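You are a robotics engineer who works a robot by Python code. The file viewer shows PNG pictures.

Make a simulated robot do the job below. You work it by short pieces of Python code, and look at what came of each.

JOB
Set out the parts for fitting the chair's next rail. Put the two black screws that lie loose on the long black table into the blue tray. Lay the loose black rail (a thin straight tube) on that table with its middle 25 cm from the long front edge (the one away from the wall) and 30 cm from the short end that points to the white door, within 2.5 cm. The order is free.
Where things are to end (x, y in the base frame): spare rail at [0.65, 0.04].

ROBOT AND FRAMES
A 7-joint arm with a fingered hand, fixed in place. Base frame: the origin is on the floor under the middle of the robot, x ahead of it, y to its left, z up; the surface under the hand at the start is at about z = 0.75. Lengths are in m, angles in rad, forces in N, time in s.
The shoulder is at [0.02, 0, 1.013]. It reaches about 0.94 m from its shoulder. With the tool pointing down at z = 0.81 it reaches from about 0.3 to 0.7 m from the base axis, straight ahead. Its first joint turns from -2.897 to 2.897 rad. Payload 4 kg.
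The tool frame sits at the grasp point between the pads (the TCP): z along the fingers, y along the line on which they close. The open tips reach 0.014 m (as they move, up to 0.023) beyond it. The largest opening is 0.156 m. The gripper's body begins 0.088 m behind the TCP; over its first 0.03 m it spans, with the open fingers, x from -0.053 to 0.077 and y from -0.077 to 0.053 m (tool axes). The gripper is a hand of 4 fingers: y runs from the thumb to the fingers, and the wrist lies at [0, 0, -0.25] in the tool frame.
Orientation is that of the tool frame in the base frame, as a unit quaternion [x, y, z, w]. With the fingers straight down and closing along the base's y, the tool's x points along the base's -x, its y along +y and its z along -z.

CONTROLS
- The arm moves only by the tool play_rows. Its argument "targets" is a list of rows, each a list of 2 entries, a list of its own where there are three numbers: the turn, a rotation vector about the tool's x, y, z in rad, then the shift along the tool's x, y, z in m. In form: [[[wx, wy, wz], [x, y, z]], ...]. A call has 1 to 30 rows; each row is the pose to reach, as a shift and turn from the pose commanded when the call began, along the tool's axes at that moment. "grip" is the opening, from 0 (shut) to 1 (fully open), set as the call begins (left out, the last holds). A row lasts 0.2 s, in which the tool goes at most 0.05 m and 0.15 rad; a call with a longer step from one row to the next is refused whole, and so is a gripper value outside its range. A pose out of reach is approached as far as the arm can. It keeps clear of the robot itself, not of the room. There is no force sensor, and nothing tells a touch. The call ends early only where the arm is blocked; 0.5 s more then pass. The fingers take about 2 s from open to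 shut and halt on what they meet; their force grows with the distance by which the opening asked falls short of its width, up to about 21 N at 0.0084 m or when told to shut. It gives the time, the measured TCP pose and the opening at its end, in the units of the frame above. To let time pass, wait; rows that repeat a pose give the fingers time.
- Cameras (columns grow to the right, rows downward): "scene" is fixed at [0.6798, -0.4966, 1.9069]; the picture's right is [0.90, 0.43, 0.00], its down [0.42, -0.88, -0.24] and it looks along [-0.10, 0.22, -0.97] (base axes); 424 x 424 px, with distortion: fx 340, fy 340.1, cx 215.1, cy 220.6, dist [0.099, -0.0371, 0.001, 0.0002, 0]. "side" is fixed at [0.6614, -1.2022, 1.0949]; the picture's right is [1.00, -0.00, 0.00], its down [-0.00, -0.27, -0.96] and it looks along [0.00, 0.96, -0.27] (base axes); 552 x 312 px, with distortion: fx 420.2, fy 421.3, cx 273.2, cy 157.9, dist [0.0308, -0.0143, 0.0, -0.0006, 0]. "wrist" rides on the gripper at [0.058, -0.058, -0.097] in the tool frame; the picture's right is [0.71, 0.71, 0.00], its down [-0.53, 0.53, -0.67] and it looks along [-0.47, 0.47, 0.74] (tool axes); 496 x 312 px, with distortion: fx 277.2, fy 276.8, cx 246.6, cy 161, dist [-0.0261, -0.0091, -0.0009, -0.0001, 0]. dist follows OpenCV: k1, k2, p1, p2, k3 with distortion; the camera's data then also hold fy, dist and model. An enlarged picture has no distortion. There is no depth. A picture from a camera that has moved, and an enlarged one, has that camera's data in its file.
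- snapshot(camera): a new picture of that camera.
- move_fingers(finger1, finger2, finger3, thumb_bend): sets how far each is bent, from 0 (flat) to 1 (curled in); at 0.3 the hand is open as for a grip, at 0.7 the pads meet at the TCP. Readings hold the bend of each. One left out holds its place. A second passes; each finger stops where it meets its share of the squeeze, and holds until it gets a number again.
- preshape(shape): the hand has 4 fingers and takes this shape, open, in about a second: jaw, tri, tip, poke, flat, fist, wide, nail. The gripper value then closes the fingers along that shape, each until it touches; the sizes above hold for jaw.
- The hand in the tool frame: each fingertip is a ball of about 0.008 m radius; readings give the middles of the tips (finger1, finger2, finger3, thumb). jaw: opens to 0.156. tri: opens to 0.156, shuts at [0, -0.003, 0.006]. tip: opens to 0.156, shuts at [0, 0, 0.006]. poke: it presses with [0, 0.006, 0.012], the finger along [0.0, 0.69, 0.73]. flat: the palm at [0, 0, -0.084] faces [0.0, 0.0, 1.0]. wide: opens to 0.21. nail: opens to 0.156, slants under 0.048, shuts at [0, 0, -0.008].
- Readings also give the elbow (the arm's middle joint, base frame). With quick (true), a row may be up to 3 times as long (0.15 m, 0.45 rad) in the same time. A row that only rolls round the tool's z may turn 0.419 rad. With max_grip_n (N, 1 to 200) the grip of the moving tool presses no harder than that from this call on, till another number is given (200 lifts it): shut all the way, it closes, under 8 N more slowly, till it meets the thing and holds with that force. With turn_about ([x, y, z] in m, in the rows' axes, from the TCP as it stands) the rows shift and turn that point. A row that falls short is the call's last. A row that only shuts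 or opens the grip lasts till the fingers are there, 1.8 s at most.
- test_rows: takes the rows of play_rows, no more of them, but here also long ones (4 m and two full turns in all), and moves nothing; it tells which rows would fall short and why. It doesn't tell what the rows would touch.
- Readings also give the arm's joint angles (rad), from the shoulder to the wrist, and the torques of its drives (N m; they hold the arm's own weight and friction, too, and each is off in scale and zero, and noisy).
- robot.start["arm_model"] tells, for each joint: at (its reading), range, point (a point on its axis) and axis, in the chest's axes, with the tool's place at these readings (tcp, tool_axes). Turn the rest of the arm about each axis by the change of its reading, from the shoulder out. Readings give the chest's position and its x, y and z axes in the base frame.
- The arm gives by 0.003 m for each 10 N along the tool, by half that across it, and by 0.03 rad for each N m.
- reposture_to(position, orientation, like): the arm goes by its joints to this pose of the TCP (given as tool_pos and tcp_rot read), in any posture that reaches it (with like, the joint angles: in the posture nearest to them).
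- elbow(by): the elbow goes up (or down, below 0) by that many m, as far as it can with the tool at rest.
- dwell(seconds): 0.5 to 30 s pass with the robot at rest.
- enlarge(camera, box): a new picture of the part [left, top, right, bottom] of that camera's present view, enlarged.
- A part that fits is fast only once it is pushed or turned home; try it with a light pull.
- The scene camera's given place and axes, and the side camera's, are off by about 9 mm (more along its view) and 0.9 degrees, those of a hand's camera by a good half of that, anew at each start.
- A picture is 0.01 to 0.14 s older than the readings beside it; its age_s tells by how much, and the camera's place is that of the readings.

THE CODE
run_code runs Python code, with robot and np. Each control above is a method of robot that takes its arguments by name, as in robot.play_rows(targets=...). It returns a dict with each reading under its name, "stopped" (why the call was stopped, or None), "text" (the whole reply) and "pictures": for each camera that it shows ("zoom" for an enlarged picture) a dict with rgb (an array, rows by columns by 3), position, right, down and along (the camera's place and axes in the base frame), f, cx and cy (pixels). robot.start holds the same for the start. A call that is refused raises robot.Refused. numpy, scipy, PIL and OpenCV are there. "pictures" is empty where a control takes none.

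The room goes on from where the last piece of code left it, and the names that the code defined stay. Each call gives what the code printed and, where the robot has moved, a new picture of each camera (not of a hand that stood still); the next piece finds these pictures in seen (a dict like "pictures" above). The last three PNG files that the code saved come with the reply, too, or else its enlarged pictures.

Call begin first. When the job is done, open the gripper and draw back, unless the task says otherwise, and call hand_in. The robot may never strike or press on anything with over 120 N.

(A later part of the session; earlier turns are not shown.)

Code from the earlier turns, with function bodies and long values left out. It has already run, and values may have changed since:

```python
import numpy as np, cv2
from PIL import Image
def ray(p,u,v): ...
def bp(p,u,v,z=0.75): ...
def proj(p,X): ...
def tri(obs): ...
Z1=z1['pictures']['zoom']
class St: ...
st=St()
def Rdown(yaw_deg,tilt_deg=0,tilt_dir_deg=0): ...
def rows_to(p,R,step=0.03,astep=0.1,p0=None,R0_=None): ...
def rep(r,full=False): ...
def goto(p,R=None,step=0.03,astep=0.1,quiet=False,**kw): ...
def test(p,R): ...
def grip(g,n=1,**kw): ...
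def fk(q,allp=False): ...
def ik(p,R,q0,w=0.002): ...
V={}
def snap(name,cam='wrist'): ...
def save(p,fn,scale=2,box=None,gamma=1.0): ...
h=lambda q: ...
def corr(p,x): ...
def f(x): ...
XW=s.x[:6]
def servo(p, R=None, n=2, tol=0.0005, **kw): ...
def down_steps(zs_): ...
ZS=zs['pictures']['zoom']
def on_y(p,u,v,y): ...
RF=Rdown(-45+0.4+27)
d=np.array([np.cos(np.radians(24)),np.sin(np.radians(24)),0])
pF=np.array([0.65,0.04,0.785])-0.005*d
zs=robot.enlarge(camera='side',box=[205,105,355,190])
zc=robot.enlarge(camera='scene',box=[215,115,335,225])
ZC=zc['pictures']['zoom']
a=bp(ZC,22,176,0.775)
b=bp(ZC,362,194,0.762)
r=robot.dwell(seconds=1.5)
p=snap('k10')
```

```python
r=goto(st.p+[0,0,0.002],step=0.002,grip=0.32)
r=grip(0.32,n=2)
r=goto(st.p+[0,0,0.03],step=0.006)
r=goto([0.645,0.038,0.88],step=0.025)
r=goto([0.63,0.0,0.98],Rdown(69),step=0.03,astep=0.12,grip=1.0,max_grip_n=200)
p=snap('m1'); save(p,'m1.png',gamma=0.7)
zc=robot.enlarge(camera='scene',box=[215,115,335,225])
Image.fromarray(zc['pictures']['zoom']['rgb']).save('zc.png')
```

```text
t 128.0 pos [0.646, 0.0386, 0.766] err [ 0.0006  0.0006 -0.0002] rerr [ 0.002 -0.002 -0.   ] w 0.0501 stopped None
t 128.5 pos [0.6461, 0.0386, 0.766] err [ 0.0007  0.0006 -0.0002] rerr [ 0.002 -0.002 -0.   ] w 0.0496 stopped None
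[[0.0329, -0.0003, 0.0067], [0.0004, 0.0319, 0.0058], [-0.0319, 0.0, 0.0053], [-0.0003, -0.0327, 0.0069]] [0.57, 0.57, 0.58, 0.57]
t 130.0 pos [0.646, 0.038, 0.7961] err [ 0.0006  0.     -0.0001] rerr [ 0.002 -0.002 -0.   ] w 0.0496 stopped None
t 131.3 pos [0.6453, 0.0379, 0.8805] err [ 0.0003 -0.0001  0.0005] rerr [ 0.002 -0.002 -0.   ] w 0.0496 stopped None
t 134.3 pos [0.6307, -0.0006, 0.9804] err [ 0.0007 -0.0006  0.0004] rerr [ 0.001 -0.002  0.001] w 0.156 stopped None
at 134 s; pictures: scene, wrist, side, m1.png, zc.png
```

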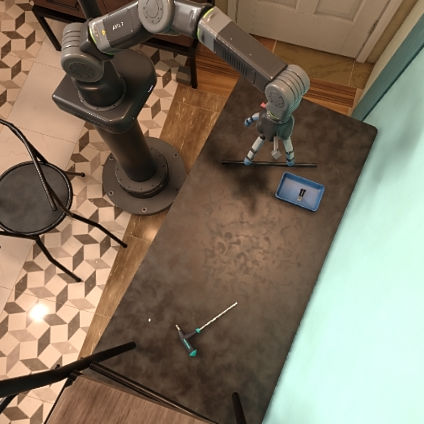

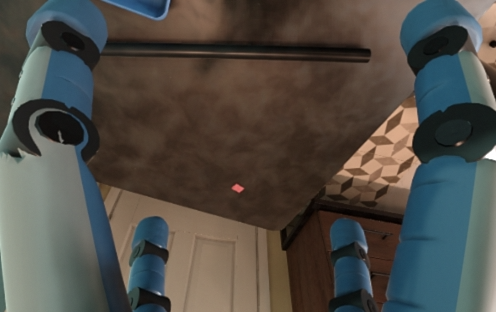

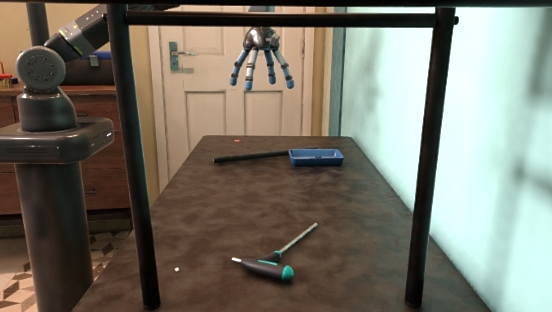

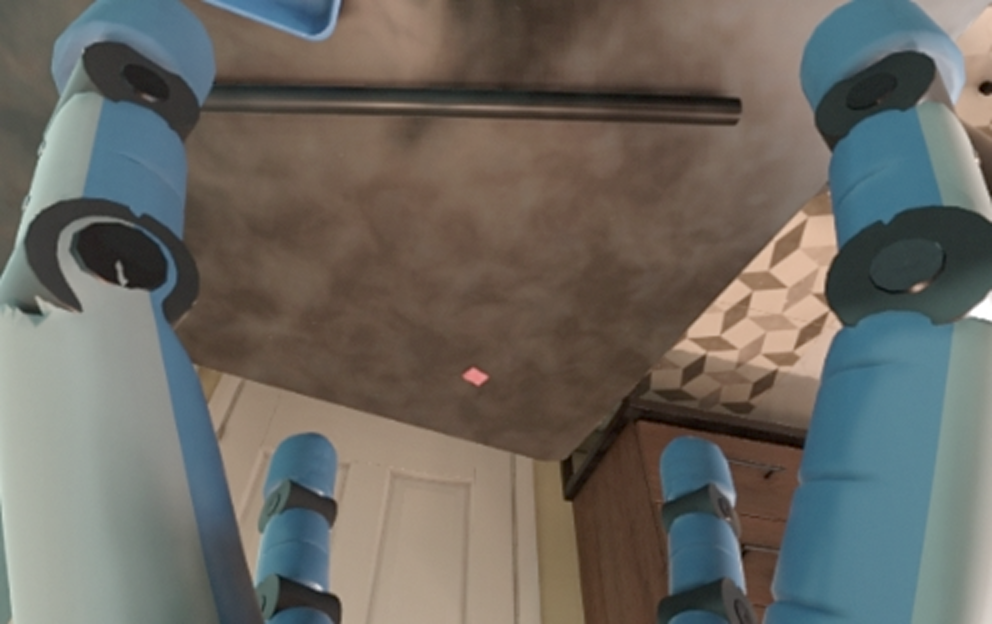

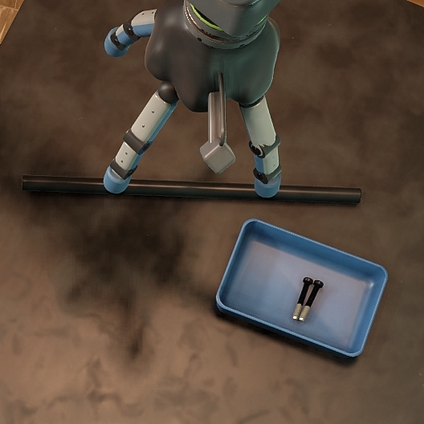

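```python
ZC1=zc['pictures']['zoom']
r=goto([0.665,-0.04,1.0],Rdown(69,6,0),step=0.03)
p=snap('m2'); save(p,'m2.png',gamma=0.7)
r=goto([0.48,-0.12,1.02],Rdown(0),step=0.03,astep=0.12)
r=robot.dwell(seconds=10)
zc=robot.enlarge(camera='scene',box=[215,115,335,225]); ZC2=zc['pictures']['zoom']
Image.fromarray(np.hstack([ZC1['rgb'],ZC2['rgb']])).save('zc.png')
a=bp(ZC1,23,183,0.758);b=bp(ZC1,361,196,0.758);print('scene',a,b,(a+b)/2)
print('scene at start',(bp(Z1,32,139,.758)+bp(Z1,214,217,.758))/2,'(wrist gave 0.543,0.069)')
m1=corr(V['m1'],XW); a=bp(m1,*h((741,111)),0.758); b=bp(m1,*h((220,97)),0.758); u=(b-a)/np.linalg.norm(b-a); print('wrist',a,u,a+0.174*u)
zz=robot.enlarge(camera='scene',box=[60,200,300,424]); Image.fromarray(zz['pictures']['zoom']['rgb']).save('zz.png')
```

```text
t 135.2 pos [0.6647, -0.0395, 1.001] err [-0.0003  0.0005  0.001 ] rerr [-0.     0.003  0.003] w 0.156 stopped None
t 137.8 pos [0.4803, -0.1202, 1.019] err [ 0.0003 -0.0002 -0.001 ] rerr [ 0.002 -0.002 -0.004] w 0.156 stopped None
scene [ 0.483  -0.0306  0.758 ] [0.7986 0.1044 0.758 ] [0.6408 0.0369 0.758 ]
scene at start [0.5362 0.0694 0.758 ] (wrist gave 0.543,0.069)
wrist [ 0.4911 -0.0361  0.758 ] [0.9152 0.403  0.    ] [0.6504 0.034  0.758 ]
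at 148 s; pictures: scene, wrist, side, m2.png, zc.png, zz.png
```

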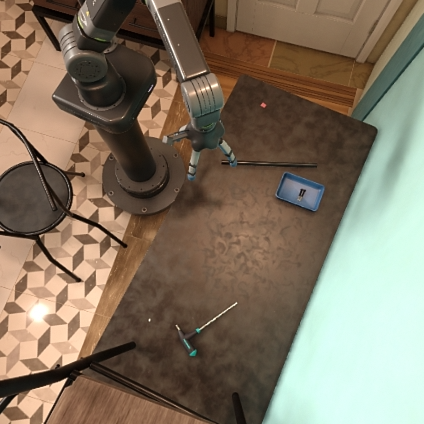

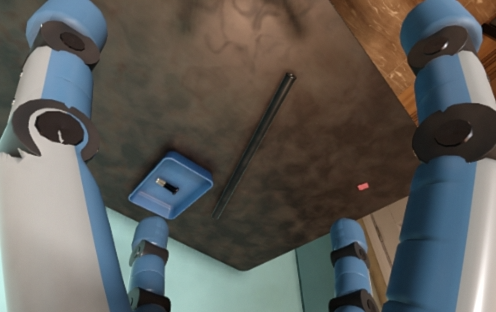

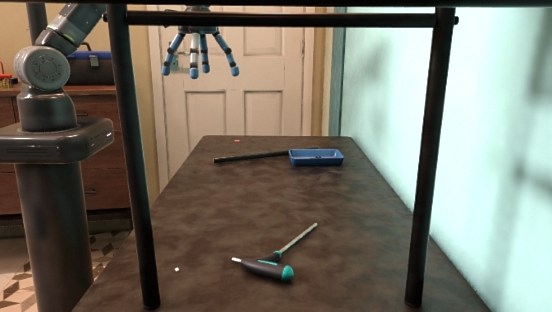

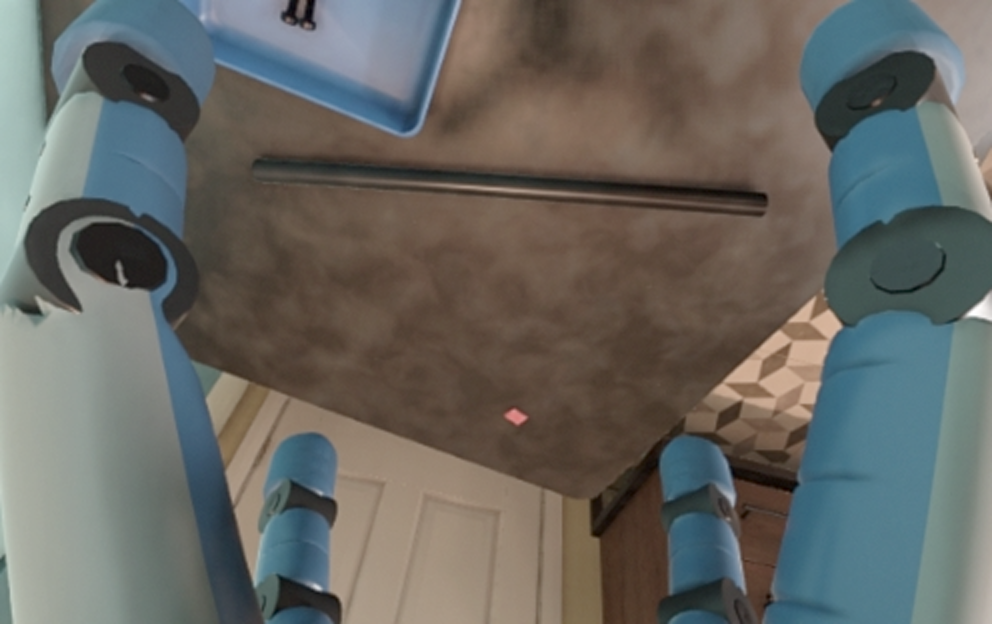

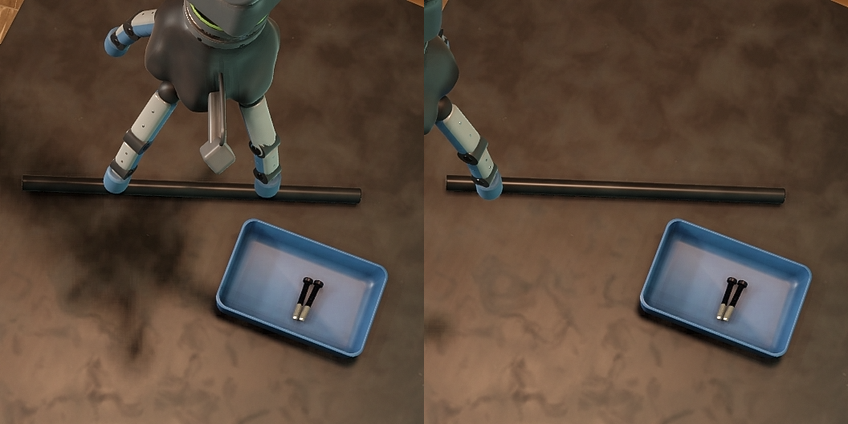

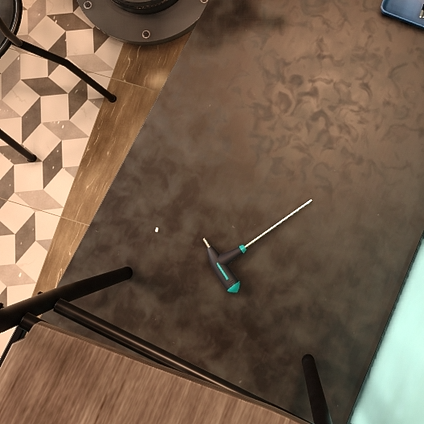

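Request:
hand_in()

```text
Handed in.
```

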